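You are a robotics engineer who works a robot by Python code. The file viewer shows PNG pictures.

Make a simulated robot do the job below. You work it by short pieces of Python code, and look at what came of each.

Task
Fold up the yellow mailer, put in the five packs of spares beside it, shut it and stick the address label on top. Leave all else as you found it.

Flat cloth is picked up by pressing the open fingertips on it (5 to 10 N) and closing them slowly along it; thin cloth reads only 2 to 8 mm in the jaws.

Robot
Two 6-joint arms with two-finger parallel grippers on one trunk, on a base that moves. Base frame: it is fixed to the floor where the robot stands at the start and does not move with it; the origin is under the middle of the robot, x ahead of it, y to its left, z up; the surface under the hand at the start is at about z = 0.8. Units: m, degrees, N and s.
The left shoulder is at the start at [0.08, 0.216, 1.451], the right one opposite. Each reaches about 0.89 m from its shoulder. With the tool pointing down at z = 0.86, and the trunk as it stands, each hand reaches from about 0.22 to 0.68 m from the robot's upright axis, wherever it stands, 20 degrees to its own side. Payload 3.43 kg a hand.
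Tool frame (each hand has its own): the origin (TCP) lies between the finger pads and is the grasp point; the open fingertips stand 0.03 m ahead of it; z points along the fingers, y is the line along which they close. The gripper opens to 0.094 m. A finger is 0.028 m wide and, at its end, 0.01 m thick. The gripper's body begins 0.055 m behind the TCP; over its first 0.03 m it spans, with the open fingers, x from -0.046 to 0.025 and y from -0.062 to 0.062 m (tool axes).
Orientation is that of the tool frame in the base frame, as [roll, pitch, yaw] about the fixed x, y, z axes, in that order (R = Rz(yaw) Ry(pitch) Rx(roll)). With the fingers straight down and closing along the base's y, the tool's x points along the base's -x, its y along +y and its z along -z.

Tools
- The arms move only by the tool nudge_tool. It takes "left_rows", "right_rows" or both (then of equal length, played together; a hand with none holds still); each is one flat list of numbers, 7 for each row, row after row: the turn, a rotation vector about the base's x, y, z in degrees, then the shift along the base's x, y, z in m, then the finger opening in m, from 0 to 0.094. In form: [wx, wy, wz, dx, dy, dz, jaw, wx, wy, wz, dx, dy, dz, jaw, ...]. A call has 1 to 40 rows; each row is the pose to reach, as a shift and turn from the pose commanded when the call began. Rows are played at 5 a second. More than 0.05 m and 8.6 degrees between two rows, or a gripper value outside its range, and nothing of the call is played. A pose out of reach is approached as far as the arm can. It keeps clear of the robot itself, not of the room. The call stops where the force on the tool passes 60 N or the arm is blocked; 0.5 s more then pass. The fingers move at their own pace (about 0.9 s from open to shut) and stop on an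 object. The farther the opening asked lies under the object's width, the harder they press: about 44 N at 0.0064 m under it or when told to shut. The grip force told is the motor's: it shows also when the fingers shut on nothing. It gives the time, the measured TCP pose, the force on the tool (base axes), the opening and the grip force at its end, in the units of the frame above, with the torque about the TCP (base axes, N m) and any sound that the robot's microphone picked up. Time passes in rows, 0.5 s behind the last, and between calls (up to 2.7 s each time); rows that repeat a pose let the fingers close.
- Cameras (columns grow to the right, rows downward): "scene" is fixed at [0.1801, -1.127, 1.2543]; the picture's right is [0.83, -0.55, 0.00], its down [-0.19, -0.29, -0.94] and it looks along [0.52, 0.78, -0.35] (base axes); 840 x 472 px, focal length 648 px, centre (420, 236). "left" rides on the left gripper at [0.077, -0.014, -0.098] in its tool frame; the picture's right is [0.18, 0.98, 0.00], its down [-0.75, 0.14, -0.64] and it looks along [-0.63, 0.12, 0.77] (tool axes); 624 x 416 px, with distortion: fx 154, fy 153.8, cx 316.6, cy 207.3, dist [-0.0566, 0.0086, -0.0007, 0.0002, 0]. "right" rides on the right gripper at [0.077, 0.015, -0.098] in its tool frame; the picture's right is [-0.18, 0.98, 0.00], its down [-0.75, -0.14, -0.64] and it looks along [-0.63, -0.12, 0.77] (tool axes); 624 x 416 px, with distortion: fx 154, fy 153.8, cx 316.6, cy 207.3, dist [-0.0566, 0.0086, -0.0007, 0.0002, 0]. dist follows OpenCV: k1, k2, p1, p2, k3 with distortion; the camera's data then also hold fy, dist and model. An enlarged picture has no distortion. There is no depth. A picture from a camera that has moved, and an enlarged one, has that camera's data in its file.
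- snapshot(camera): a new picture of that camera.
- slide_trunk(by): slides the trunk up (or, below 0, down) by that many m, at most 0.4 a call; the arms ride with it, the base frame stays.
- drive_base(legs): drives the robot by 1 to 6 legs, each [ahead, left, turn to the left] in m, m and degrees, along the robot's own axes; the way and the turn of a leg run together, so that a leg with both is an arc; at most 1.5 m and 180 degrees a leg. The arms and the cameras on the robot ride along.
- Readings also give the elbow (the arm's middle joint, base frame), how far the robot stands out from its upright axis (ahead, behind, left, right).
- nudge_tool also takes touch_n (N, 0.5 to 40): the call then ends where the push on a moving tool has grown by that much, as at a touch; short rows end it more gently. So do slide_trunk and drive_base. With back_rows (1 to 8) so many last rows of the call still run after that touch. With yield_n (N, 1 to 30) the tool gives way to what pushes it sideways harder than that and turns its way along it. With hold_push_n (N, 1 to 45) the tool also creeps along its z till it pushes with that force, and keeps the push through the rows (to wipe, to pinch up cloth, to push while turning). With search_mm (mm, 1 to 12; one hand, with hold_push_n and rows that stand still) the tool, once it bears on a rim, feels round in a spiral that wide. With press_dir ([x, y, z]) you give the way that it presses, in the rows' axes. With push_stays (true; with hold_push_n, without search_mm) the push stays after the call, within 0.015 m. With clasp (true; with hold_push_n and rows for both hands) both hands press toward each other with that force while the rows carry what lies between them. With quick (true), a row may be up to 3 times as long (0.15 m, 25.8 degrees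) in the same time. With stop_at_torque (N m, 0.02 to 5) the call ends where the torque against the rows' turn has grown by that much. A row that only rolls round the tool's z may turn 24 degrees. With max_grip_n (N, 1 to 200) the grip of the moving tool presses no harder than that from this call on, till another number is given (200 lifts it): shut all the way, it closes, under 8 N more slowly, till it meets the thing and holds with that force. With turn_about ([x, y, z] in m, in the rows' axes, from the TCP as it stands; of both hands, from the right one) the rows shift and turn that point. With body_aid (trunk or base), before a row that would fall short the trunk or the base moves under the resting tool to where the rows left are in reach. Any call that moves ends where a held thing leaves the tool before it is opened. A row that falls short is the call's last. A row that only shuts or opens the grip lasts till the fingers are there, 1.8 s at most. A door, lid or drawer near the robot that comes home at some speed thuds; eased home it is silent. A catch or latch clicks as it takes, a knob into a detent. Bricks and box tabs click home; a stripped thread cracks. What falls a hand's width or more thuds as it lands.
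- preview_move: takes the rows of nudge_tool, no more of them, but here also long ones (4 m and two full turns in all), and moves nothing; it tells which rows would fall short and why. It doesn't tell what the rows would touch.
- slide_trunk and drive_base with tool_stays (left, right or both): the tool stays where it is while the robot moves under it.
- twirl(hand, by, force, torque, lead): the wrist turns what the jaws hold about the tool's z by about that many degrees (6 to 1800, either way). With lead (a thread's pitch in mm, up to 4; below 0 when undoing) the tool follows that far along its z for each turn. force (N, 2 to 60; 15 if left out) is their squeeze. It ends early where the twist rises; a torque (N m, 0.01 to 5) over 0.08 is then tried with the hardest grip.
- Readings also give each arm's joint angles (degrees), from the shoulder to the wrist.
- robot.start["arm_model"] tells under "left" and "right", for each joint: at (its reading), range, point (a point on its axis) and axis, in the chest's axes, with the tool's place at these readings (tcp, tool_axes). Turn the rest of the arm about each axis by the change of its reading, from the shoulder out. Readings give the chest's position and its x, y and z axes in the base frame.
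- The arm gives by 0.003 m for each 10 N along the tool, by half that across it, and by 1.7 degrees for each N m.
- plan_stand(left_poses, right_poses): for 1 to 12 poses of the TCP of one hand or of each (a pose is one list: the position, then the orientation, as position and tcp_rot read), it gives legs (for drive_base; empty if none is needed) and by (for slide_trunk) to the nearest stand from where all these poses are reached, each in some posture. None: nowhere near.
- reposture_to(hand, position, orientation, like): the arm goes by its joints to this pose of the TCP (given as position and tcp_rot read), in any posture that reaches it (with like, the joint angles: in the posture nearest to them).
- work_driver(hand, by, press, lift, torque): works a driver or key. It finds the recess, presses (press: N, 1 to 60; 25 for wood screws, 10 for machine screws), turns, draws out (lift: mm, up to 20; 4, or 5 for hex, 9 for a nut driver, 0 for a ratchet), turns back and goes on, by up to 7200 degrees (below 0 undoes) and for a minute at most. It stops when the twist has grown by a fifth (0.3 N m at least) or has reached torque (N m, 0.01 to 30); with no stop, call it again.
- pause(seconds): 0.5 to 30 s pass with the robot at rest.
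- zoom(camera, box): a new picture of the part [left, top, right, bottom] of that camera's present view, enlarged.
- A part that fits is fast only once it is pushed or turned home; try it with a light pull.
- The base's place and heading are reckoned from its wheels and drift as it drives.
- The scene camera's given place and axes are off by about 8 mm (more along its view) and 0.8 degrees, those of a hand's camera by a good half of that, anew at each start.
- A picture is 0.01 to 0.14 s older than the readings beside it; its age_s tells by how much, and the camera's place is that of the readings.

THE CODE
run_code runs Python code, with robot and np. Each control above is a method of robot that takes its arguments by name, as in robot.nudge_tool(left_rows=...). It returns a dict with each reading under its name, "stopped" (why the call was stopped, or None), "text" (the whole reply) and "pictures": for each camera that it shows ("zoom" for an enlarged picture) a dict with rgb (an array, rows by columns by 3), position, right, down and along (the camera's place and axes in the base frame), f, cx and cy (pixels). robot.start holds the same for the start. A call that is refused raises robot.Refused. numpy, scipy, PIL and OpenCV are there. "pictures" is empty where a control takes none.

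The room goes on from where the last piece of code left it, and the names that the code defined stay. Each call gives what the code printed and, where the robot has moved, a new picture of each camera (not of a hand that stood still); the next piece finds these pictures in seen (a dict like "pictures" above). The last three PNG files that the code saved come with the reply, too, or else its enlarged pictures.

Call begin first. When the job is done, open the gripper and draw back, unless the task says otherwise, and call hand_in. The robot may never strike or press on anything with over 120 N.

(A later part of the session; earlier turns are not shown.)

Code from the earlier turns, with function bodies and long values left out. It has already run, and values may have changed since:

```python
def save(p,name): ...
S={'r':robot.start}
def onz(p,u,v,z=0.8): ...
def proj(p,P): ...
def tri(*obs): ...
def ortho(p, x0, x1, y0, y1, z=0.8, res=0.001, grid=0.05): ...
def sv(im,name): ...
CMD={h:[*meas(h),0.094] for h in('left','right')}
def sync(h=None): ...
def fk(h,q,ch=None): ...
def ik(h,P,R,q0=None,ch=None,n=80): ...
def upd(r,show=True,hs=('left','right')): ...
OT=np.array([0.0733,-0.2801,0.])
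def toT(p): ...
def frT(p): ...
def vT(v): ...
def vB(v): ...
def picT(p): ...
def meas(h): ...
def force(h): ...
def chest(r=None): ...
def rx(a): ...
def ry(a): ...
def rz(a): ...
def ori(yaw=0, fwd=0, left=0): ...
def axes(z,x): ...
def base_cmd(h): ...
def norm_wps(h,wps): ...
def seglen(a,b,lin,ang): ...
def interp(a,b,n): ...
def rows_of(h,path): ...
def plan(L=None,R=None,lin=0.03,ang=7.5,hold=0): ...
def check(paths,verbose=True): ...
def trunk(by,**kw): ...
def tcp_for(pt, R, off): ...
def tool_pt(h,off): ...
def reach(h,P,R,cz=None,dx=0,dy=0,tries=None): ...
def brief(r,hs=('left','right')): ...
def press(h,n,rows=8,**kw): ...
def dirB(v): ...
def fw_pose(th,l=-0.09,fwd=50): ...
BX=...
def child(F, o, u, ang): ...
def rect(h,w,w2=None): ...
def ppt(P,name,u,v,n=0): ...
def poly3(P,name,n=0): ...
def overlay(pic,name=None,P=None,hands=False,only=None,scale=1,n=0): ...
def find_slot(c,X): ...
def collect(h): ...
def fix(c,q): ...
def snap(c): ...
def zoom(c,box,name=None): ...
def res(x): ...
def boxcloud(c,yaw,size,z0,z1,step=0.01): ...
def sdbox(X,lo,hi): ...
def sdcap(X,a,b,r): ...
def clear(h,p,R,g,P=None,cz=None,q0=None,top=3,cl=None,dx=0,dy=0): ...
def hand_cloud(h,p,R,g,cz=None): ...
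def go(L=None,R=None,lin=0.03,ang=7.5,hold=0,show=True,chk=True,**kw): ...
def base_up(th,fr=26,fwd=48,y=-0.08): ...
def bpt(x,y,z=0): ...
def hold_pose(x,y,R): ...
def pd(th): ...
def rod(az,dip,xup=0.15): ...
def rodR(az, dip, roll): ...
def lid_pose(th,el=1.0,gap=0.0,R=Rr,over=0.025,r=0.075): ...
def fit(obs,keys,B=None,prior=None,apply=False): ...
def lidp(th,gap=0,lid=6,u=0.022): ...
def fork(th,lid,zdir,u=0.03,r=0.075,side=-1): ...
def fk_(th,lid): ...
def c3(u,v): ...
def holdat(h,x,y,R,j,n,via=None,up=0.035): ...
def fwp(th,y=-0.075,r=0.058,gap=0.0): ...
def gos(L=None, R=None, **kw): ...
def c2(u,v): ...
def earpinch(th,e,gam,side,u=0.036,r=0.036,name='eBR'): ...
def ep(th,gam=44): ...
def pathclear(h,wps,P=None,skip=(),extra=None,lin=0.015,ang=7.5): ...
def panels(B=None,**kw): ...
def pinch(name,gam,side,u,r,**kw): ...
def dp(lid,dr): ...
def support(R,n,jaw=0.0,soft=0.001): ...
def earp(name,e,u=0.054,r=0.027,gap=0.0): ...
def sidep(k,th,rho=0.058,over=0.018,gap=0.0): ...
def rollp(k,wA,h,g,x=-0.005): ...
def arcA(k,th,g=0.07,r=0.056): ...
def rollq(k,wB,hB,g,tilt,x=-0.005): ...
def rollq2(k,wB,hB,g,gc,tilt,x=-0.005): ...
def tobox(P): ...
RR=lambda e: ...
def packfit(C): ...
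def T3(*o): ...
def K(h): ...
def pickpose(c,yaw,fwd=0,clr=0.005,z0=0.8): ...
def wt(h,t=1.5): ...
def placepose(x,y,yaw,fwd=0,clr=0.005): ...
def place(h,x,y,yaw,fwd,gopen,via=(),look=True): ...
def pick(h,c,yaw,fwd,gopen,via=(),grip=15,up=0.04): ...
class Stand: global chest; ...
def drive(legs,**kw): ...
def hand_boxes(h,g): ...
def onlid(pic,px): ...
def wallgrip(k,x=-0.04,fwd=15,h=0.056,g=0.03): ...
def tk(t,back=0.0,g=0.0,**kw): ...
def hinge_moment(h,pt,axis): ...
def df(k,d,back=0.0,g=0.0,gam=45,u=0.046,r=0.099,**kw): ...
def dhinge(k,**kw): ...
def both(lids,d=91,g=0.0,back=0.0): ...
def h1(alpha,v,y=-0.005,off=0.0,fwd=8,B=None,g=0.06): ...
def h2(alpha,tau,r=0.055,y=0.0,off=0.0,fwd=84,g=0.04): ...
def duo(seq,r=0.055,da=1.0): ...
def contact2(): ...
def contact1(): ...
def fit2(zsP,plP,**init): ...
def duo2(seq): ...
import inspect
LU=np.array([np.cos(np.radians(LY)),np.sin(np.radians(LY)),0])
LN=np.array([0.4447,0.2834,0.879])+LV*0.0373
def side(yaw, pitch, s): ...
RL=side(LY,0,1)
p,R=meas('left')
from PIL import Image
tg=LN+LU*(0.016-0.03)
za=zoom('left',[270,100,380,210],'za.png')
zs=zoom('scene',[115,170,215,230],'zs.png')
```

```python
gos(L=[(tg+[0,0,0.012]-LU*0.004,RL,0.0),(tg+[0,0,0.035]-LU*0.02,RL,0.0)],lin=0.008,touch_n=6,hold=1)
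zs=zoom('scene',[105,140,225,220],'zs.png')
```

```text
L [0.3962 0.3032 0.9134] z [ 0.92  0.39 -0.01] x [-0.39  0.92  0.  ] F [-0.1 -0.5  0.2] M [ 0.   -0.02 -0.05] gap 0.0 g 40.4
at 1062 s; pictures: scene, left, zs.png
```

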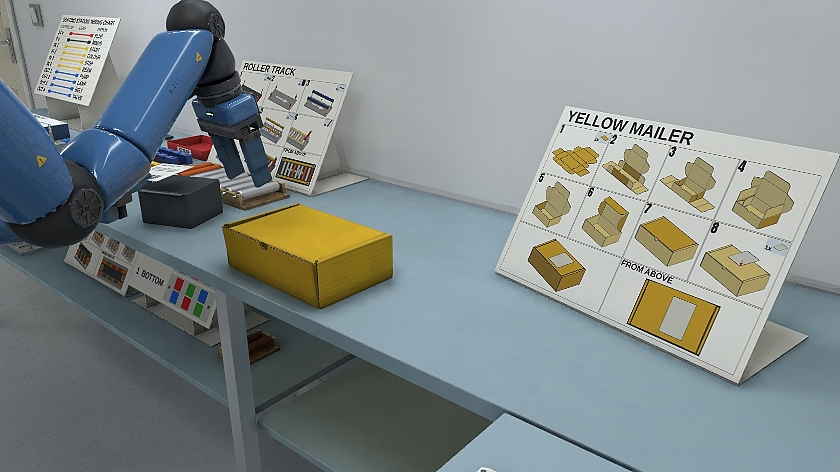

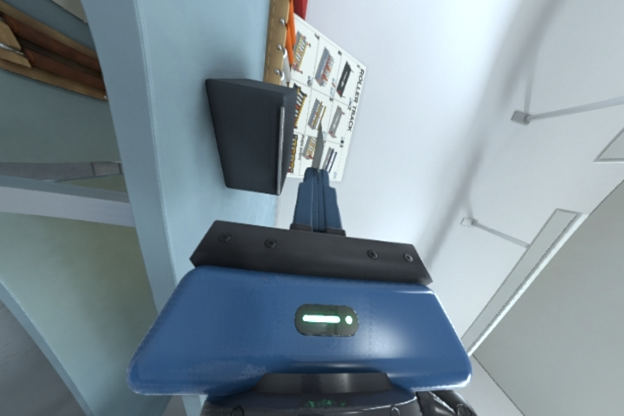

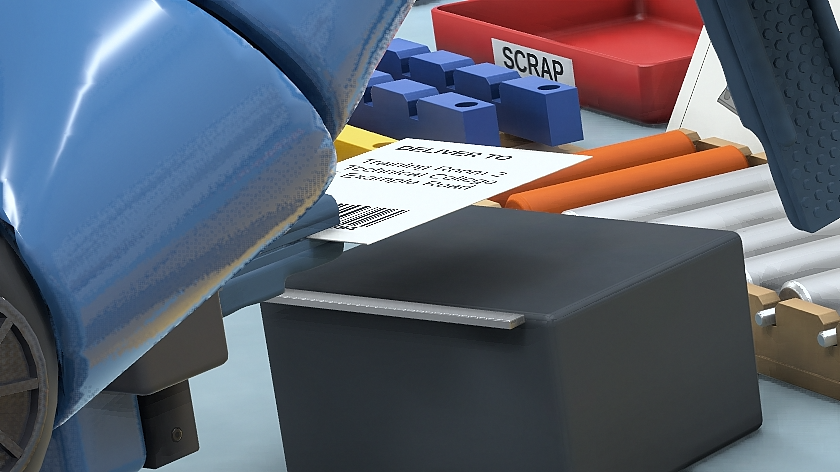

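```python
S['keep_left']=False
wl=[(np.array([0.36,0.27,0.96]),side(12,0,1),0.0)]
wr=[(np.array([0.43,-0.15,1.0]),ori(0,25),0.04)]
print(pathclear('left',wl),pathclear('right',wr))
gos(L=wl,R=wr)
drive([[0.06,-0.09,0]])
print(S['r']['left_joint angles'],S['r']['right_joint angles'])
TH=10
RP=side(BX['yaw'],TH,1)
far=bpt(0.058,-0.008,0.0745)
print(far)
LD=0.113-0.018+0.03   # TCP to far edge
pP=far-RP.apply([0,0,LD])
print(pP, clear('left',pP,RP,0.0,top=5))
wl=[(pP+[0,0,0.05],RP,0.0)]
m=pathclear('left',wl,extra={'rh':hand_cloud('right')} if False else None)
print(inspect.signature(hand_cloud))
```

```text
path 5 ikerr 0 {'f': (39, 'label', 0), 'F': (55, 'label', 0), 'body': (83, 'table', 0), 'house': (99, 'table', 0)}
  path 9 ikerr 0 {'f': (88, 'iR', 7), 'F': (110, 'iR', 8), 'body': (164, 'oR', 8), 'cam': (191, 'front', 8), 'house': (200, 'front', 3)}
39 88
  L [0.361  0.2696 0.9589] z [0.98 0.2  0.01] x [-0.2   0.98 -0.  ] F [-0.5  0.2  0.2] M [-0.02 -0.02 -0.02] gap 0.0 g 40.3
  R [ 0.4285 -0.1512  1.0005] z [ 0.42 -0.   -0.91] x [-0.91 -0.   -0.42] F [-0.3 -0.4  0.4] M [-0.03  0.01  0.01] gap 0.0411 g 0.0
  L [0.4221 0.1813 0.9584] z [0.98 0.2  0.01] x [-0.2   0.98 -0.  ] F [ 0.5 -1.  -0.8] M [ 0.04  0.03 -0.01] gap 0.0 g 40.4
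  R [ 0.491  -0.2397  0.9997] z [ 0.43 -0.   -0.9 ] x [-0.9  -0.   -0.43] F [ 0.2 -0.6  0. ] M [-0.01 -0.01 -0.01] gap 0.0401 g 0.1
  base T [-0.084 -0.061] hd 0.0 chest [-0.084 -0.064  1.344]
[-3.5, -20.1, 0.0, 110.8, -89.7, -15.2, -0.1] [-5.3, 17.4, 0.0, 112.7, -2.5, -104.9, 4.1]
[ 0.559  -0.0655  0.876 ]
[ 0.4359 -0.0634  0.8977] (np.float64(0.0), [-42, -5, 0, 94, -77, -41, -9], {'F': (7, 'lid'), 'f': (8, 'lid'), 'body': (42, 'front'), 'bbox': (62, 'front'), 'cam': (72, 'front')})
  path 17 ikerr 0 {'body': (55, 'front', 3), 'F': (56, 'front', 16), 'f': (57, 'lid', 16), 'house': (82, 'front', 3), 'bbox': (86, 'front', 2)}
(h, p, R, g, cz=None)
at 1066 s; pictures: scene, right, left
```

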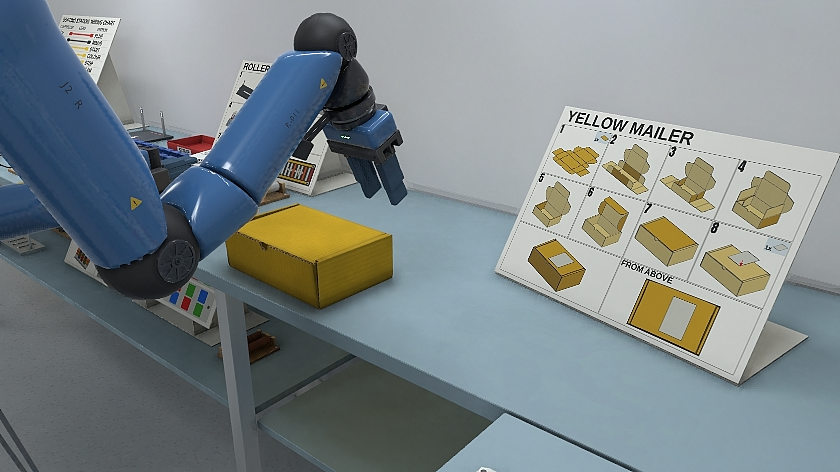

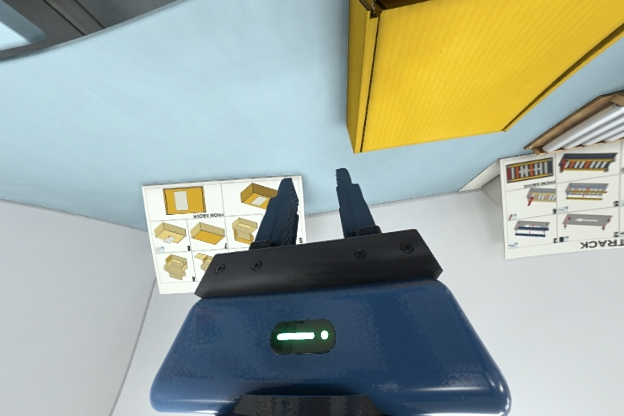

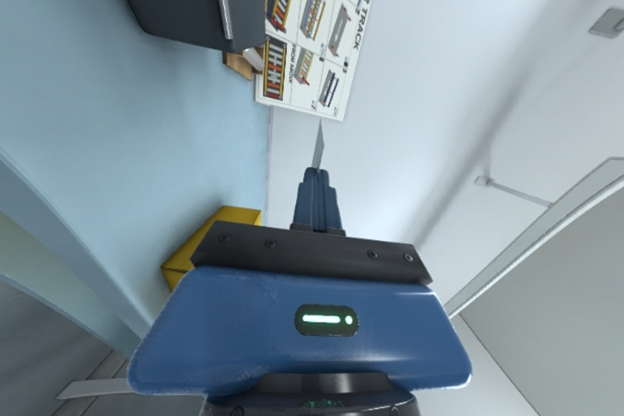

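```python
RT=ori(BX['yaw'],15)
gT=0.04
def rtip(x,y,z,R=RT,g=gT):
    return (tcp_for(bpt(x,y,z),R,support(R,np.array([0,0,-1.0]),g)),R,g)
for zz in (0.0745,0.11,0.15):
    t=rtip(0.05,-0.008,zz)
    print(np.round(t[0],4),clear('right',*t,cl={'lh':hand_cloud('left',pP+[0,0,0.03 if zz>0.08 else 0],RP,0.0)},top=5))
```

```text
[ 0.5568 -0.0616  0.9086] (np.float64(1.6706), [-84, -6, 0, 22, 57, -37, 44], {'cam': (42, 'lh'), 'brk': (69, 'lh'), 'F': (72, 'lh'), 'body': (72, 'lh'), 'f': (76, 'table')})
[ 0.5568 -0.0616  0.9441] (np.float64(1.7037), [-75, -6, 0, 22, 48, -42, 43], {'cam': (43, 'lh'), 'brk': (73, 'lh'), 'F': (73, 'lh'), 'f': (76, 'lh'), 'body': (76, 'lh')})
[ 0.5568 -0.0616  0.9841] (np.float64(1.7396), [-67, -6, 0, 22, 42, -46, 41], {'cam': (66, 'lh'), 'f': (84, 'lh'), 'F': (86, 'lh'), 'brk': (104, 'lh'), 'body': (109, 'lh')})
at 1066 s; pictures: none, as the robot has not moved
```

```python
q0=S['r']['right_joint angles']
for cz in (None,1.40,1.44):
  for fw in (15,25):
    R_=ori(-1,fw)
    for zz in (0.0745,0.13):
        t=rtip(0.05,-0.008,zz,R_)
        print(cz,fw,zz,clear('right',*t,cz=cz,q0=q0,cl={'lh':hand_cloud('left',pP+[0,0,0.03 if zz>0.08 else 0],RP,0.0,cz)},top=3))
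  print(clear('left',pP,RP,0.0,cz=cz,top=3))
```

```text
None 15 0.0745 (np.float64(1.6706), [-84, -6, 0, 22, 57, -37, 44], {'cam': (42, 'lh'), 'brk': (69, 'lh'), 'F': (72, 'lh')})
None 15 0.13 (np.float64(1.7217), [-71, -6, 0, 22, 45, -44, 42], {'cam': (52, 'lh'), 'F': (78, 'lh'), 'f': (79, 'lh')})
None 25 0.0745 (np.float64(1.6482), [-97, 1, 0, 7, 89, -21, 25], {'cam': (19, 'lh'), 'brk': (40, 'lh'), 'body': (58, 'lh')})
None 25 0.13 (np.float64(1.7054), [-77, -7, 0, 23, 43, -35, 52], {'cam': (30, 'lh'), 'brk': (59, 'lh'), 'F': (73, 'lh')})
(np.float64(1.5202), [-73, -8, 0, 23, -164, 26, 166], {'F': (7, 'lid'), 'f': (8, 'lid'), 'body': (42, 'front')})
1.4 15 0.0745 (np.float64(0.8701), [-107, 75, 0, 43, -164, -39, -3], {'cam': (42, 'lh'), 'elb': (65, 'lh'), 'brk': (69, 'lh')})
1.4 15 0.13 (np.float64(0.8599), [-107, 68, 0, 49, -164, -41, -3], {'elb': (18, 'lh'), 'fore': (31, 'lh'), 'cam': (52, 'lh')})
1.4 25 0.0745 (np.float64(0.8438), [-107, 73, 0, 52, -164, -22, -1], {'cam': (19, 'lh'), 'brk': (40, 'lh'), 'body': (58, 'lh')})
1.4 25 0.13 (np.float64(0.8342), [-107, 66, 0, 58, -164, -24, 0], {'elb': (15, 'lh'), 'fore': (29, 'lh'), 'cam': (30, 'lh')})
(np.float64(1.0835), [1, -66, 0, 147, -19, -113, -99], {'F': (7, 'lid'), 'f': (8, 'lid'), 'body': (42, 'front')})
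1.44 15 0.0745 (np.float64(0.8795), [-107, 82, 0, 36, -164, -40, -4], {'cam': (42, 'lh'), 'brk': (69, 'lh'), 'F': (72, 'lh')})
1.44 15 0.13 (np.float64(0.867), [-107, 73, 0, 45, -164, -39, -3], {'elb': (51, 'lh'), 'cam': (52, 'lh'), 'fore': (65, 'lh')})
1.44 25 0.0745 (np.float64(0.8524), [-107, 79, 0, 46, -164, -21, -2], {'cam': (19, 'lh'), 'brk': (40, 'lh'), 'body': (58, 'lh')})
1.44 25 0.13 (np.float64(0.8409), [-107, 71, 0, 54, -164, -22, -1], {'cam': (30, 'lh'), 'elb': (46, 'lh'), 'brk': (59, 'lh')})
(np.float64(1.1096), [1, -66, 0, 147, -19, -114, -99], {'F': (7, 'lid'), 'f': (8, 'lid'), 'body': (42, 'front')})
at 1066 s; pictures: none, as the robot has not moved
```

```python
RT=rz(16)
print(OT, toT([0.3893,0.1372,0.8775]), 'expected 0.4188 0.314 0.8775')
print(toT([0.4829,-0.1846,1.0009]),'expected ~0.42 -0.021')
print(meas('left')[0],meas('right')[0],'expected 0.4221 0.1813 0.9584 | 0.491 -0.2397 0.9997')
RTk=ori(BX['yaw'],15)
def rtip(x,y,z,R=None,g=0.04):
    R=RTk if R is None else R
    return (tcp_for(bpt(x,y,z),R,support(R,np.array([0,0,-1.0]),g)),R,g)
for cz in (None,1.40):
  for fw in (10,15,25):
    R_=ori(-1,fw)
    for zz in (0.0745,0.13):
        t=rtip(0.05,-0.008,zz,R_)
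        print(cz,fw,zz,clear('right',*t,cz=cz,cl={'lh':hand_cloud('left',pP+[0,0,0.03 if zz>0.08 else 0],RP,0.0,cz)},top=3))
  print(clear('left',pP,RP,0.0,cz=cz,top=3))
```

```text
[ 0.0733 -0.2801  0.    ] [0.4188 0.314  0.8775] expected 0.4188 0.314 0.8775
[ 0.4201 -0.0211  1.0009] expected ~0.42 -0.021
[0.4221 0.1813 0.9584] [ 0.491  -0.2397  0.9997] expected 0.4221 0.1813 0.9584 | 0.491 -0.2397 0.9997
None 10 0.0745 (np.float64(0.0001), [-22, 38, 0, 64, -4, -93, 23], {'elb': (39, 'lh'), 'fore': (49, 'lh'), 'cam': (52, 'lh')})
None 10 0.13 (np.float64(0.0), [-22, 40, 0, 71, -4, -101, 22], {'elb': (33, 'lh'), 'fore': (43, 'lh'), 'cam': (65, 'lh')})
None 15 0.0745 (np.float64(0.0), [-23, 34, 0, 70, -6, -90, 23], {'elb': (30, 'lh'), 'fore': (40, 'lh'), 'cam': (42, 'lh')})
None 15 0.13 (np.float64(0.0), [-23, 36, 0, 76, -6, -99, 23], {'elb': (23, 'lh'), 'fore': (33, 'lh'), 'cam': (52, 'lh')})
None 25 0.0745 (np.float64(0.0), [-25, 28, 0, 78, -10, -84, 25], {'elb': (14, 'lh'), 'cam': (19, 'lh'), 'fore': (24, 'lh')})
None 25 0.13 (np.float64(0.0), [-25, 30, 0, 85, -10, -92, 24], {'elb': (8, 'lh'), 'fore': (18, 'lh'), 'cam': (30, 'lh')})
(np.float64(0.0), [-42, -5, 0, 94, -77, -41, -9], {'F': (7, 'lid'), 'f': (8, 'lid'), 'body': (42, 'front')})
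1.4 10 0.0745 (np.float64(0.0001), [-22, 38, 0, 54, -4, -83, 23], {'cam': (52, 'lh'), 'elb': (74, 'lh'), 'F': (75, 'lh')})
1.4 10 0.13 (np.float64(0.0001), [-22, 38, 0, 64, -4, -93, 23], {'elb': (63, 'lh'), 'cam': (65, 'lh'), 'fore': (73, 'lh')})
1.4 15 0.0745 (np.float64(0.0), [-23, 34, 0, 60, -6, -80, 24], {'cam': (42, 'lh'), 'elb': (64, 'lh'), 'brk': (69, 'lh')})
1.4 15 0.13 (np.float64(0.0), [-23, 34, 0, 70, -6, -90, 23], {'cam': (52, 'lh'), 'elb': (53, 'lh'), 'fore': (63, 'lh')})
1.4 25 0.0745 (np.float64(0.0), [-25, 27, 0, 70, -11, -74, 27], {'cam': (19, 'lh'), 'brk': (40, 'lh'), 'elb': (47, 'lh')})
1.4 25 0.13 (np.float64(0.0), [-25, 28, 0, 78, -10, -83, 25], {'cam': (30, 'lh'), 'elb': (37, 'lh'), 'fore': (47, 'lh')})
(np.float64(0.0), [-42, -3, 0, 81, -89, -40, 7], {'F': (7, 'lid'), 'f': (8, 'lid'), 'body': (42, 'front')})
at 1066 s; pictures: none, as the robot has not moved
```

```python
RTk=ori(BX['yaw'],10)
trunk(0.07)
wl=[(np.array([0.41,0.05,0.98]),side(3,5,1),0.0),(pP+[0,0,0.03],RP,0.0)]
m=pathclear('left',wl,extra={'rh':hand_cloud('right',*meas('right'),0.04)})
if m>20: gos(L=wl)
t=rtip(0.06,-0.008,0.14)
wr=[(np.array([0.55,-0.15,1.02]),RTk,0.04),t]
m=pathclear('right',wr,extra={'lh':hand_cloud('left',*meas('left'),0.0)})
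if m>30: gos(R=wr)
pr=snap('right'); pl=snap('left')
zs=zoom('scene',[210,150,410,290],'zs.png')
```

```text
L [0.4238 0.181  1.0291] z [0.98 0.2  0.01] x [-0.2   0.98 -0.  ] F [-0.5  0.5 -0.1] M [-0.02  0.04  0.02] gap 0.0 g 40.6
  R [ 0.4913 -0.2382  1.0693] z [ 0.43 -0.   -0.9 ] x [-0.9  -0.   -0.43] F [-0.3 -0.2  0. ] M [-0.01  0.    0.  ] gap 0.0401 g 0.0
  travel [-0.746, 0.094] chest [-0.0852 -0.0619  1.4139]
  path 19 ikerr 0 {'F': (37, 'front', 18), 'f': (37, 'lid', 18), 'body': (47, 'front', 18), 'bbox': (75, 'front', 18), 'house': (84, 'front', 16)}
  L [ 0.4334 -0.0641  0.9264] z [ 0.99 -0.02 -0.17] x [ 0.02  1.   -0.  ] F [0.4 0.1 0.4] M [ 0.03 -0.02  0.  ] gap 0.0 g 40.7
  path 15 ikerr 0 {'f': (65, 'lid', 14), 'elb': (82, 'lh', 14), 'cam': (82, 'lh', 14), 'F': (89, 'lid', 14), 'fore': (93, 'lh', 13)}
  R [ 0.5695 -0.0621  0.9747] z [ 0.17 -0.   -0.99] x [-0.98  0.02 -0.17] F [-0.5  0.  -0.3] M [0.04 0.03 0.01] gap 0.0401 g 0.1
at 1072 s; pictures: scene, right, left, zs.png
```

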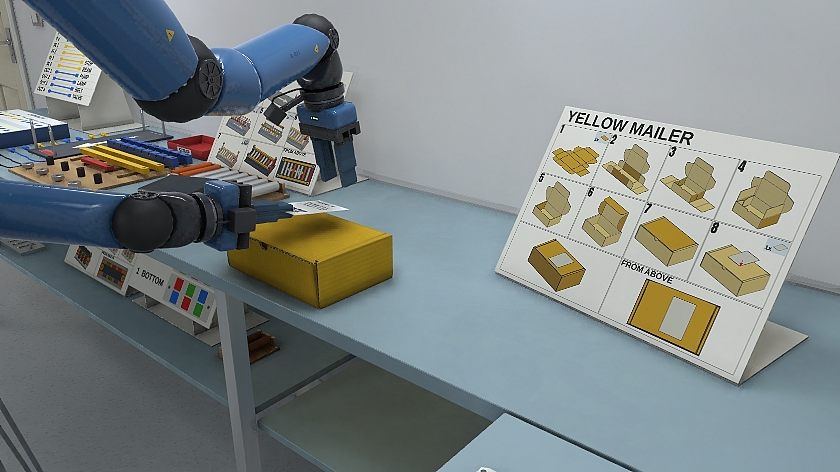

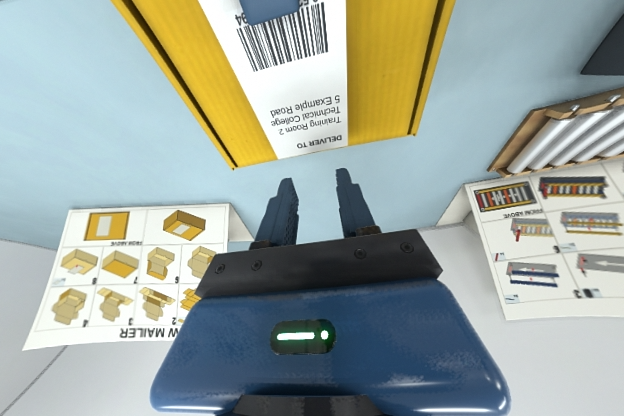

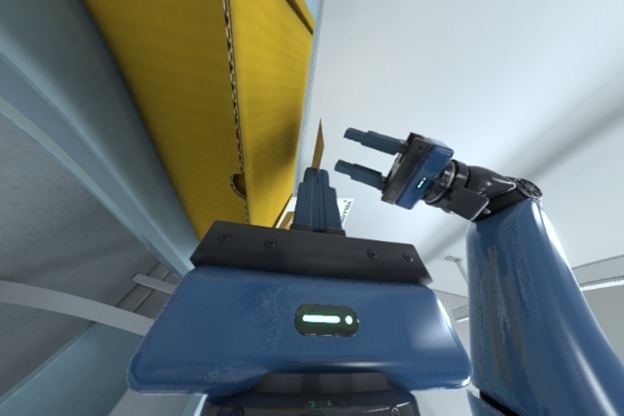

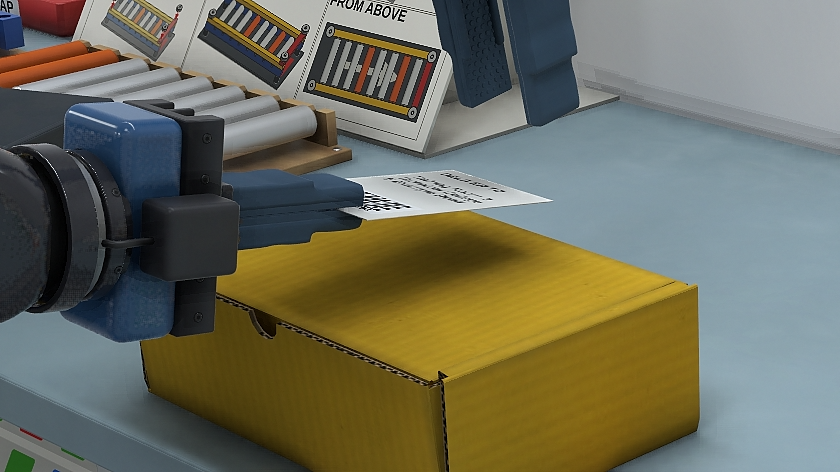

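```python
zr=zoom('right',[210,60,440,213],'zr.png')
fr_=tri((pr,277,160),(zs,553,200)); fl_=tri((pr,348,146),(zs,450,170))
print(fr_,fl_)
print(tobox(fr_[0]),tobox(fl_[0]))
br=tri((pr,233,169),(zs,697,285)); print(br,tobox(br[0]))
p,R=meas('left')
for X in (fr_[0],fl_[0]): print('tool',R.inv().apply(X-p))
overlay(pr,'ov.png',scale=2)
```

```text
(array([ 0.5593, -0.1005,  0.9075]), [0.0008, 0.0008]) (array([ 0.5612, -0.0224,  0.9062]), [0.0008, 0.0008])
[ 0.0589 -0.043   0.106 ] [0.0594 0.0352 0.1047]
(array([ 0.5769, -0.1786,  0.8762]), [0.0001, 0.0001]) [ 0.0778 -0.1208  0.0747]
tool [-0.0347  0.0022  0.1273]
tool [0.0435 0.0015 0.1281]
at 1072 s; pictures: zr.png, ov.png
```

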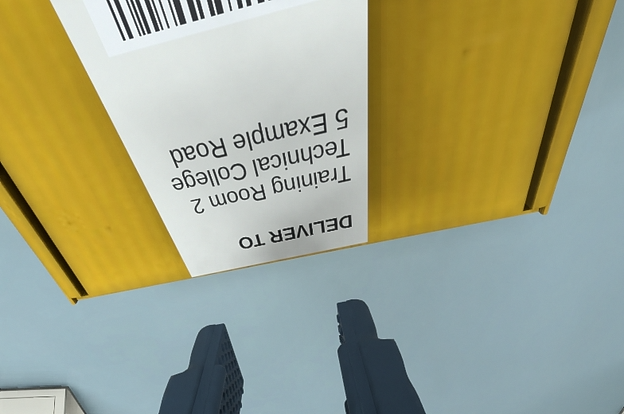

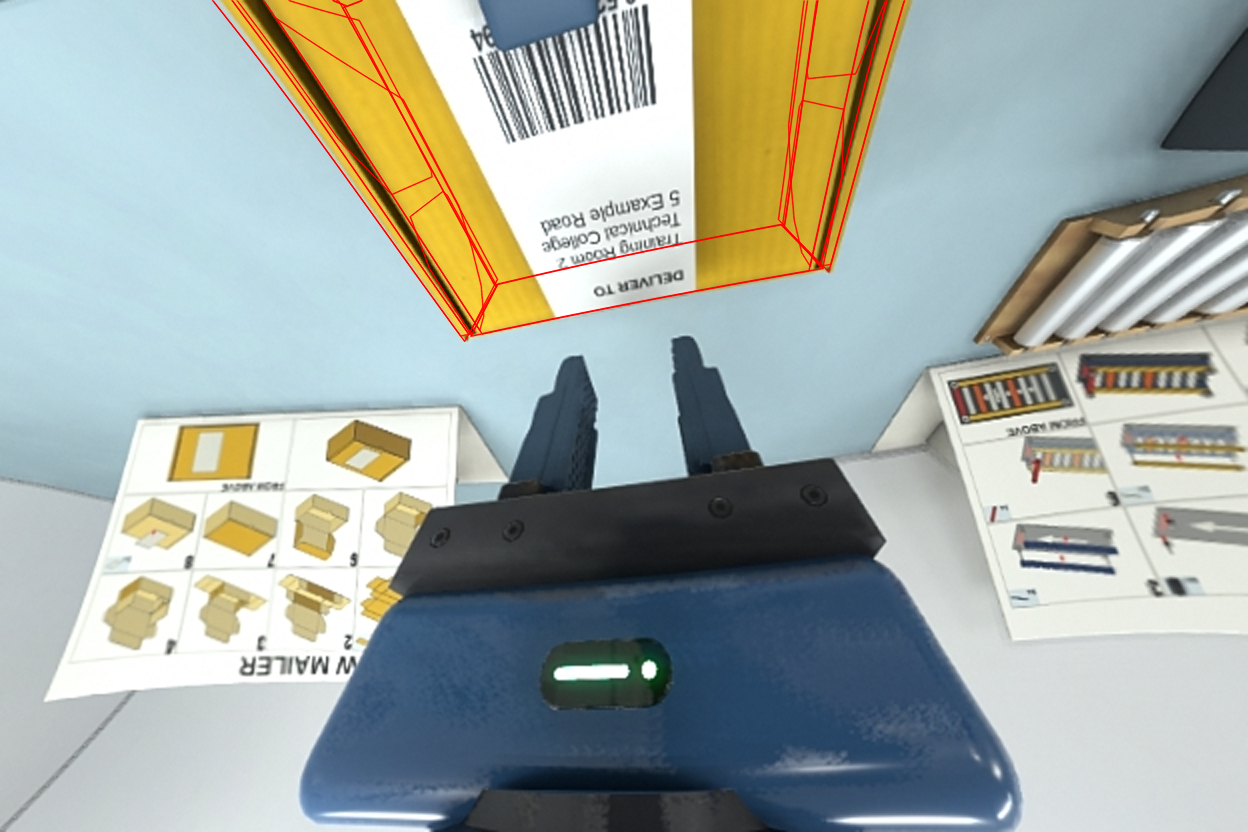

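```python
offF=np.array([0.0044,0.0018,0.1277])
RP=side(BX['yaw']+0.2,12,1)
farT=bpt(0.0585,-0.007,0.0745+0.003)
pP=farT-RP.apply(offF)
print(pP,clear('left',pP,RP,0.008,top=4))
gos(L=[(pP+[0,0,0.008],RP,0.0),(pP,RP,0.0)],lin=0.006,hold=2)
p,R=meas('left'); print('far edge',tobox(p+R.apply(offF)))
zs=zoom('scene',[240,190,400,280],'zs.png')
za=zoom('left',[260,90,380,190],'za.png')
zr=zoom('right',[210,60,440,213],'zr.png')
```

```text
[ 0.4342 -0.0672  0.9038] (np.float64(0.0), [-42, -2, 0, 80, -86, -40, 5], {'f': (9, 'lid'), 'F': (9, 'front'), 'body': (46, 'front'), 'bbox': (66, 'front')})
  L [ 0.4344 -0.0653  0.9055] z [ 0.98 -0.01 -0.21] x [0.01 1.   0.01] F [-0.4 -0.1 -0.1] M [ 0.01 -0.01 -0.04] gap 0.0 g 40.6
far edge [ 0.0587 -0.005   0.079 ]
at 1074 s; pictures: scene, left, zs.png, za.png, zr.png
```

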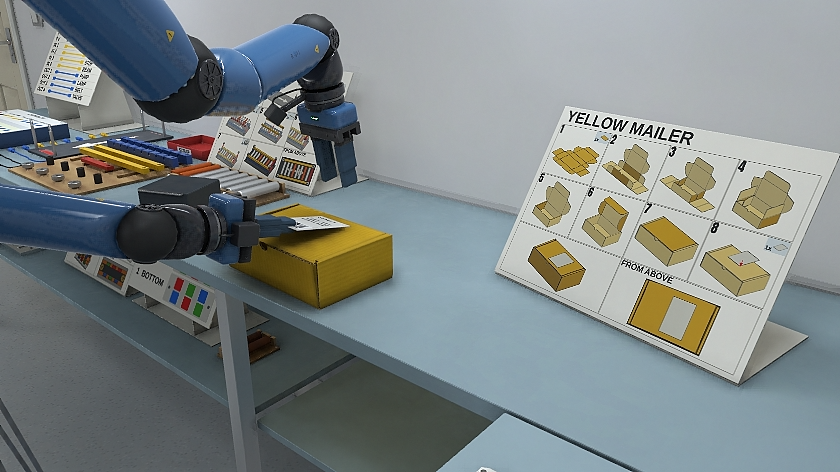

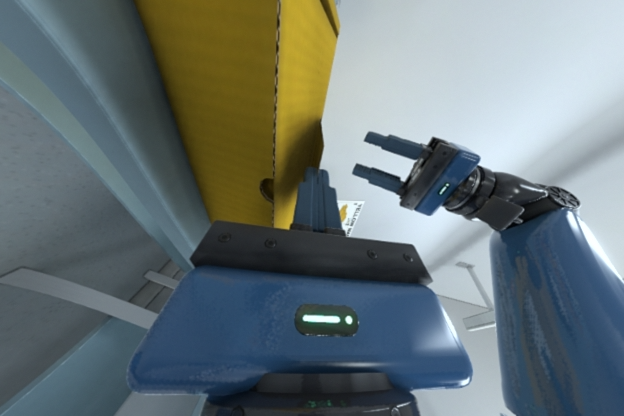

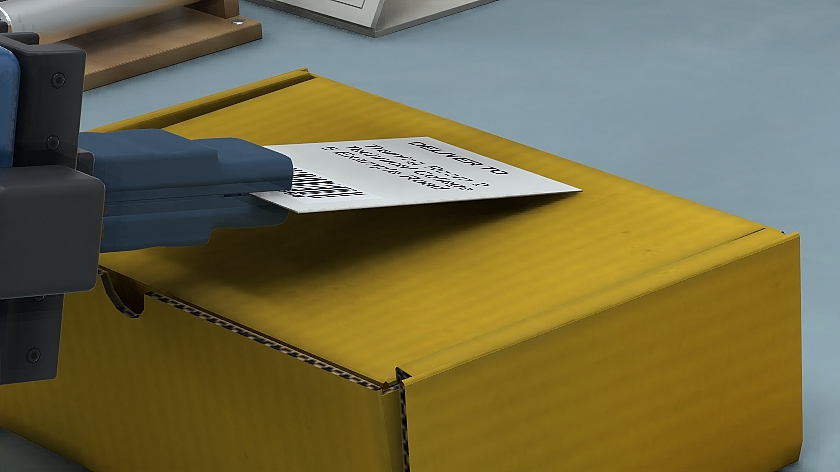

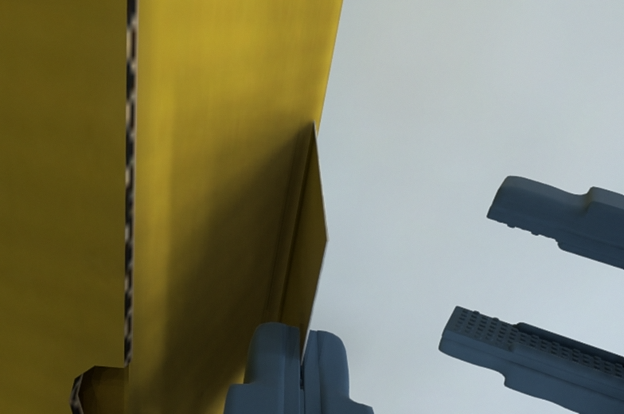

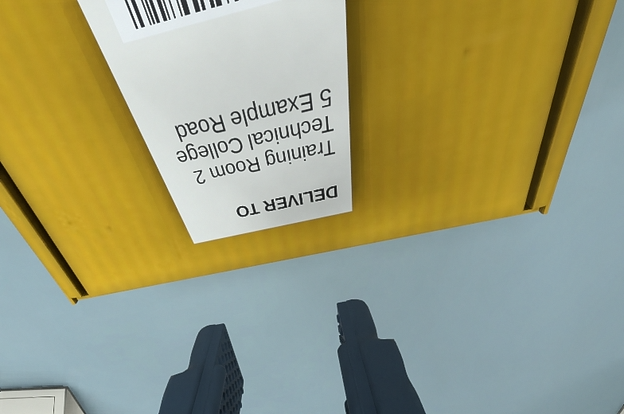

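```python
print([tobox(tri((zr,*a),(zs,*b))[0]) for a,b in [((194,243),(582,190)),((352,211),(429,137))]])
S['keep_left']=True
pP2=CMD['left'][0]+[0,0,-0.0035]
gos(L=[(pP2,RP,0.0)],hold=2)
p,R=meas('left'); print('far edge',tobox(p+R.apply(offF)))
t1=rtip(0.050,-0.005,0.0745+0.012)
gos(R=[t1],lin=0.02,hold=1)
p,R=meas('right'); print('tip',tobox(p+R.apply([0.014,0,0.03])))
zs=zoom('scene',[240,190,400,280],'zs.png')
zr=zoom('right',[230,90,400,203],'zr.png')
```

```text
[array([ 0.0578, -0.0458,  0.0771]), array([0.0587, 0.0303, 0.077 ])]
  L [ 0.4348 -0.065   0.9034] z [ 0.98 -0.01 -0.2 ] x [0.01 1.   0.  ] F [-0.5  0.8  2.9] M [-0.06 -0.24  0.09] gap 0.0 g 40.7
far edge [ 0.0592 -0.0046  0.0778]
  R [ 0.5613 -0.06    0.9199] z [ 0.17 -0.   -0.98] x [-0.98  0.02 -0.17] F [ 0.5  0.2 -0.9] M [ 0.02 -0.02  0.01] gap 0.0401 g 0.1
tip [ 0.0516 -0.0025  0.0864]
at 1076 s; pictures: scene, right, zs.png, zr.png
```

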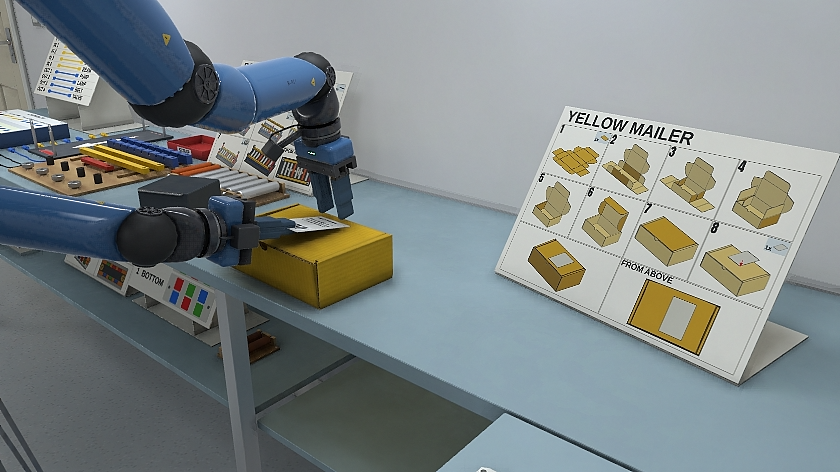

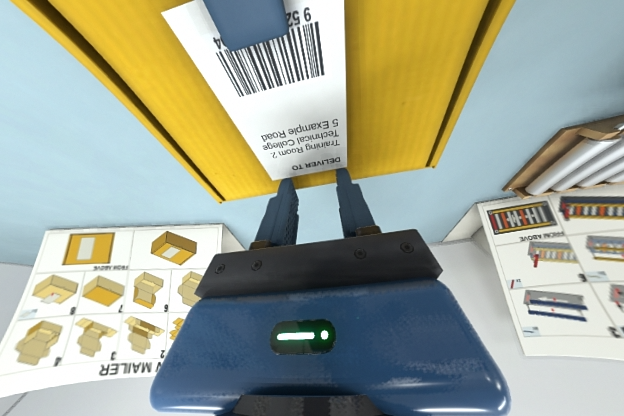

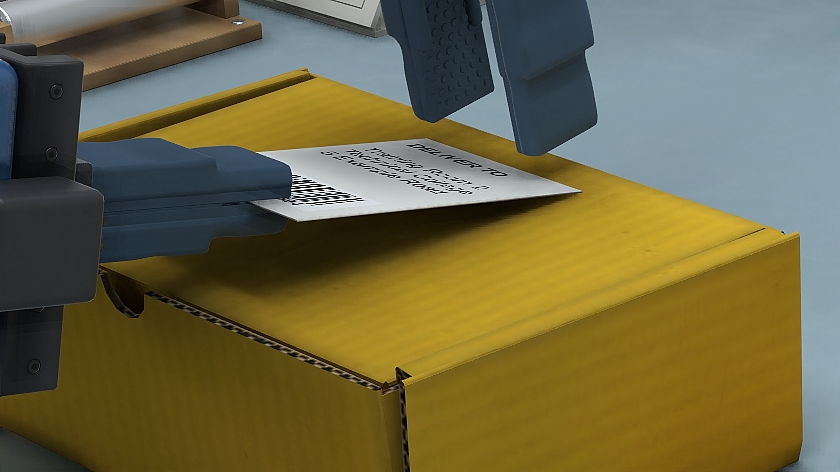

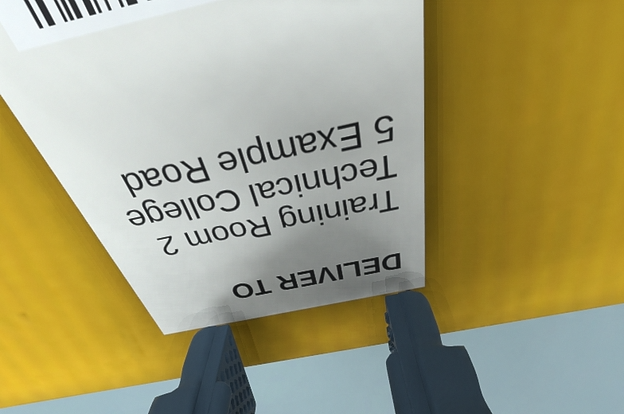

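```python
S['keep_right']=True
t1=rtip(0.0465,-0.010,0.0745+0.011)
gos(R=[t1],hold=1,show=False)
t2=rtip(0.0465,-0.010,0.0745-0.002)
gos(R=[t2],lin=0.001,touch_n=2.5)
p,R=meas('right'); print('tip',tobox(p+R.apply([0.014,0,0.03])))
r=robot.pause(seconds=0.6); upd(r); print(r['left_mean force'],r['right_mean force'])
zs=zoom('scene',[240,190,400,280],'zs.png')
zr=zoom('right',[230,90,400,203],'zr.png')
```

```text
R [ 0.5558 -0.0637  0.9115] z [ 0.17 -0.   -0.98] x [-0.98  0.02 -0.17] F [-0.2 -0.3  1. ] M [0.   0.   0.03] gap 0.0401 g 0.1
  STOPPED stopped in row 9 (right hand): the force on the tool changed by as much as was asked; the commanded pose now l
tip [ 0.0462 -0.0062  0.078 ]
  L [ 0.4346 -0.065   0.9035] z [ 0.98 -0.02 -0.2 ] x [0.02 1.   0.  ] F [-0.5 -1.3  0.9] M [-0.06 -0.14  0.01] gap 0.0 g 41.0
  R [ 0.5558 -0.0637  0.9115] z [ 0.17 -0.   -0.98] x [-0.98  0.02 -0.17] F [0.3 0.1 1.1] M [-0.04 -0.05  0.02] gap 0.0401 g 0.1
[-0.1, -0.1, 0.87] [0.33, 0.21, 0.93]
at 1079 s; pictures: scene, right, zs.png, zr.png
```

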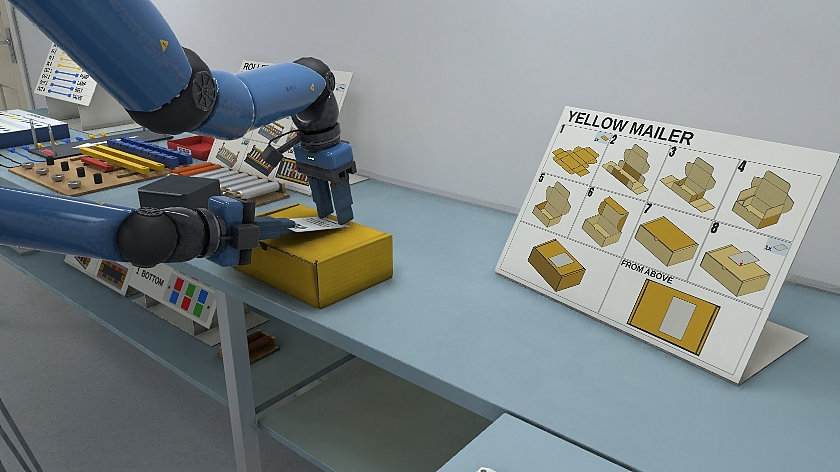

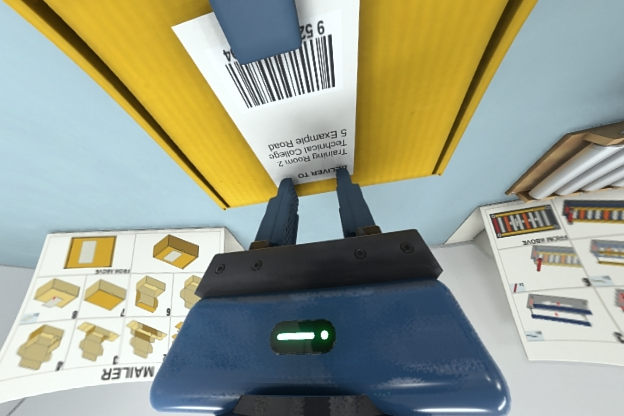

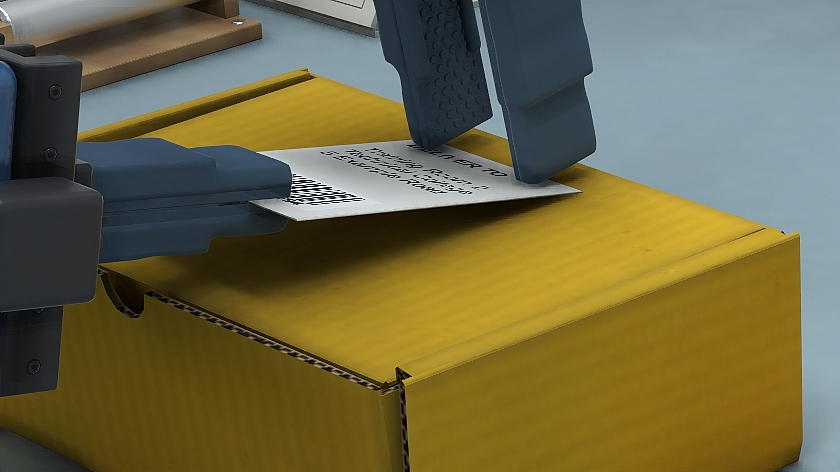

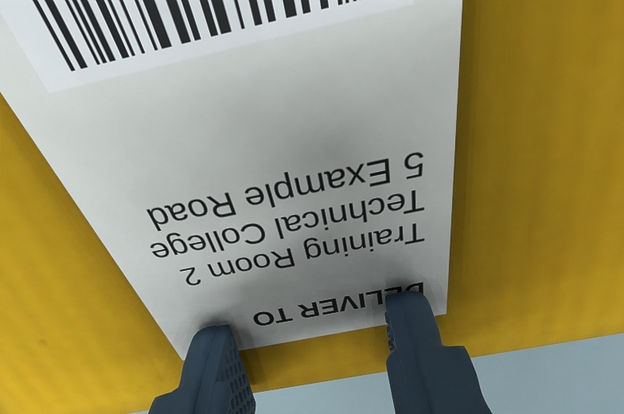

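```python
r=press('right',5,rows=8,press_dir=[0,0,-1])
pL=CMD['left'][0].copy()
try:
    gos(L=[(pL,RP,0.008)],hold=3)
except Exception as e: print(e)
brief(S['r'],('left','right'))
zs=zoom('scene',[240,190,400,280],'zs.png')
```

```text
R [ 0.5557 -0.0635  0.9114] z [ 0.17 -0.   -0.98] x [-0.98  0.02 -0.17] F [-0.2 -0.9  4.6] M [-0.03  0.06  0.02] gap 0.0401 g 0.3
  L [ 0.4338 -0.0648  0.902 ] z [ 0.98 -0.02 -0.2 ] x [0.02 1.   0.  ] F [ 0.5  0.5 -0.7] M [-0.02  0.02 -0.02] gap 0.0081 g 0.8
  L [ 0.4338 -0.0648  0.902 ] z [ 0.98 -0.02 -0.2 ] x [0.02 1.   0.  ] F [ 0.5  0.5 -0.7] M [-0.02  0.02 -0.02] gap 0.0081 g 0.8
  R [ 0.5554 -0.0636  0.9107] z [ 0.17 -0.   -0.98] x [-0.98  0.02 -0.17] F [ 0.6 -0.4  5.2] M [-0.05  0.02 -0.01] gap 0.0401 g 0.0
at 1082 s; pictures: scene, left, zs.png
```

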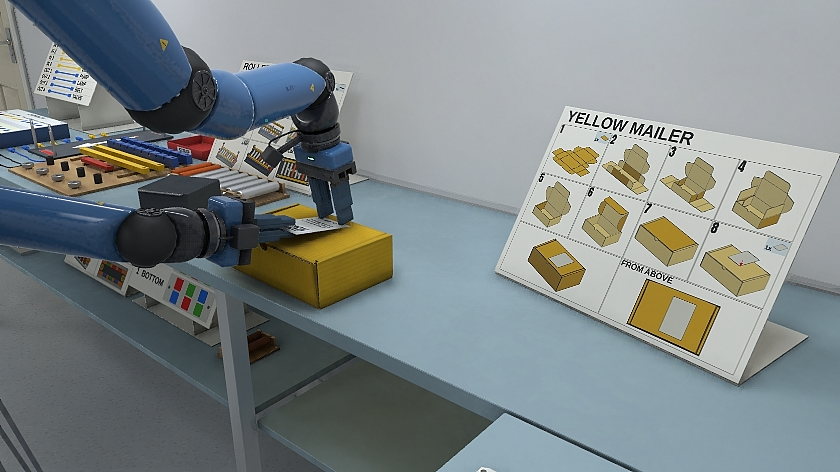

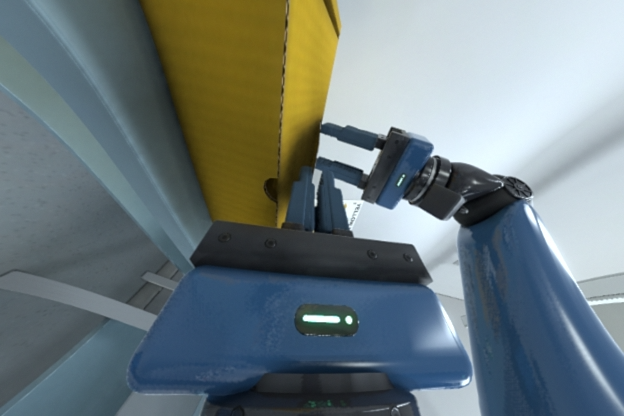

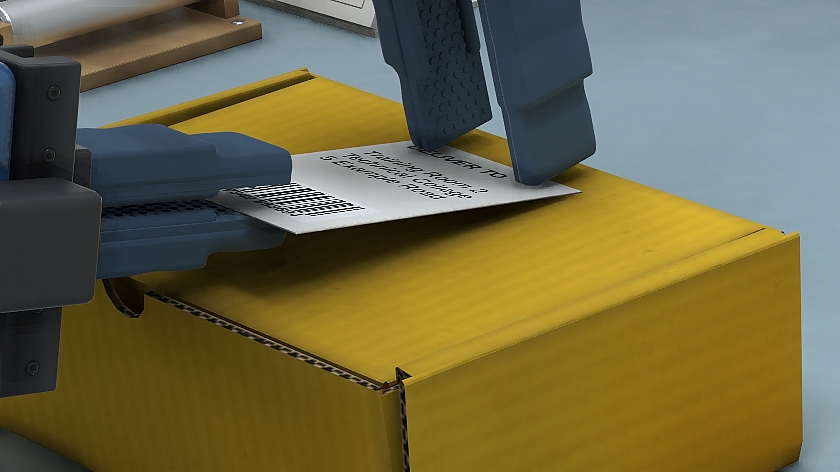

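```python
zt=RP.apply([0,0,1.0])
gos(L=[(pL-zt*0.03+[0,0,-0.002],RP,0.008)],lin=0.003,touch_n=4,hold=2)
brief(S['r'],('right',))
zs=zoom('scene',[240,190,400,280],'zs.png')
pr=snap('right')
```

```text
L [ 0.4047 -0.0645  0.9055] z [ 0.98 -0.02 -0.2 ] x [0.02 1.   0.  ] F [ 0.1  0.1 -0.5] M [0.01 0.02 0.02] gap 0.008 g 0.1
  R [ 0.5549 -0.0642  0.9093] z [ 0.17 -0.   -0.98] x [-0.98  0.02 -0.17] F [-0.9 -0.4  5.2] M [-0.06  0.06  0.01] gap 0.0401 g 0.3
at 1085 s; pictures: scene, left, zs.png
```

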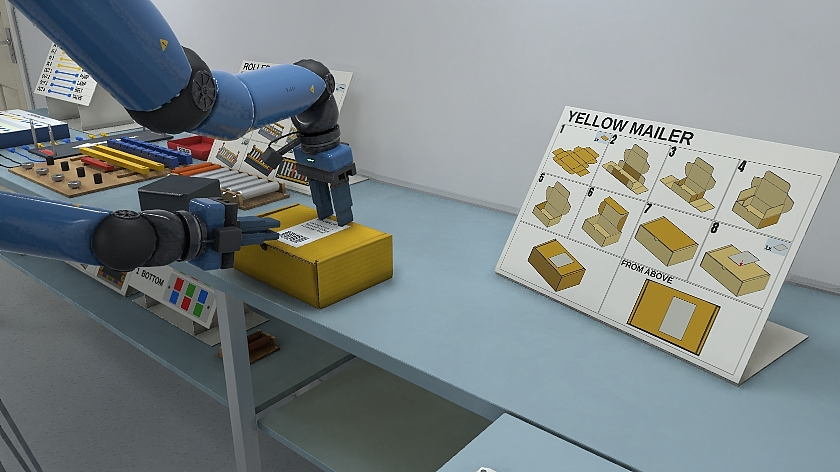

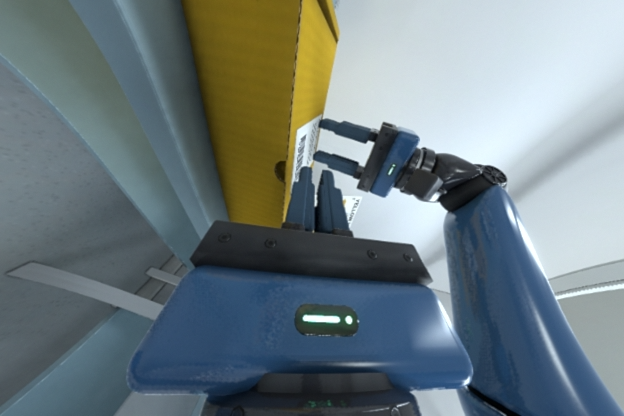

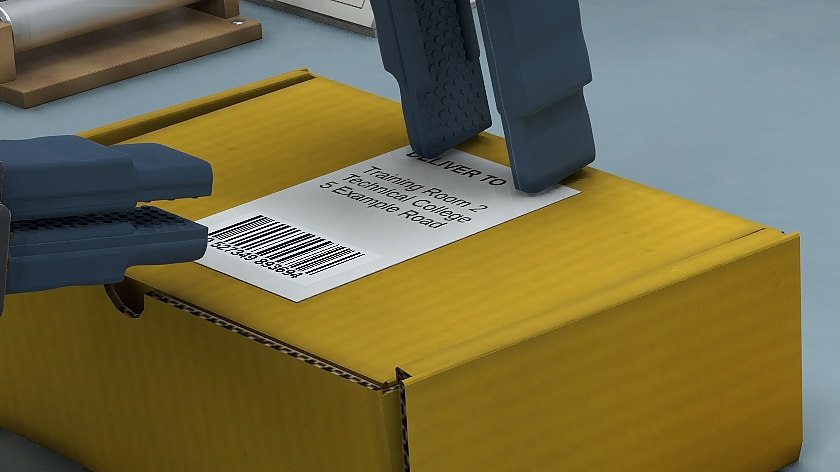

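```python
S['keep_left']=False
wl=[(np.array([0.37,-0.04,0.93]),RP,0.03),(np.array([0.35,0.16,0.97]),side(5,15,1),0.05)]
m=pathclear('left',wl,extra={'rh':hand_cloud('right',*meas('right'),0.04)})
gos(L=wl)
r=press('right',10,rows=10,press_dir=[0,0,-1])
S['keep_right']=False
p,R=meas('right')
Rf=ori(BX['yaw'],2)
gos(R=[(p+[0,0,0.012],R,0.04)],lin=0.01,show=False)
def dab(x,y,g,n=10):
    up=(bpt(x,y,0.0745+0.03+0.012),Rf,g); dn=(bpt(x,y,0.0745+0.03-0.004),Rf,g)
    gos(R=[up],show=False,hold=1)
    gos(R=[dn],lin=0.002,touch_n=3,show=False)
    r=press('right',n,rows=9,press_dir=[0,0,-1])
    if 'sound' in r['text'] or 'heard' in r['text']: print(r['text'])
    gos(R=[up],lin=0.01,show=False)
dab(0.016,-0.009,0.04)
zs=zoom('scene',[240,190,400,280],'zs.png')
```

```text
path 18 ikerr 0.0002 {'f': (3, 'front', 0), 'F': (25, 'front', 0), 'body': (82, 'rh', 0), 'bbox': (105, 'front', 0), 'house': (105, 'rh', 3)}
  L [0.3505 0.1598 0.971 ] z [ 0.96  0.09 -0.26] x [-0.09  1.   -0.  ] F [ 0.   0.7 -0.1] M [ 0.04  0.02 -0.01] gap 0.0497 g 0.0
  R [ 0.5549 -0.0641  0.9091] z [ 0.17 -0.   -0.98] x [-0.98  0.02 -0.17] F [-1.5 -1.9  9. ] M [-0.1   0.12  0.02] gap 0.0401 g 0.3
  R [ 0.5145 -0.0658  0.9061] z [ 0.03 -0.   -1.  ] x [-1.    0.02 -0.03] F [-1.3 -1.7 10.3] M [-0.06  0.1   0.02] gap 0.0401 g 0.3
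at 1096 s; pictures: scene, right, left, zs.png
```

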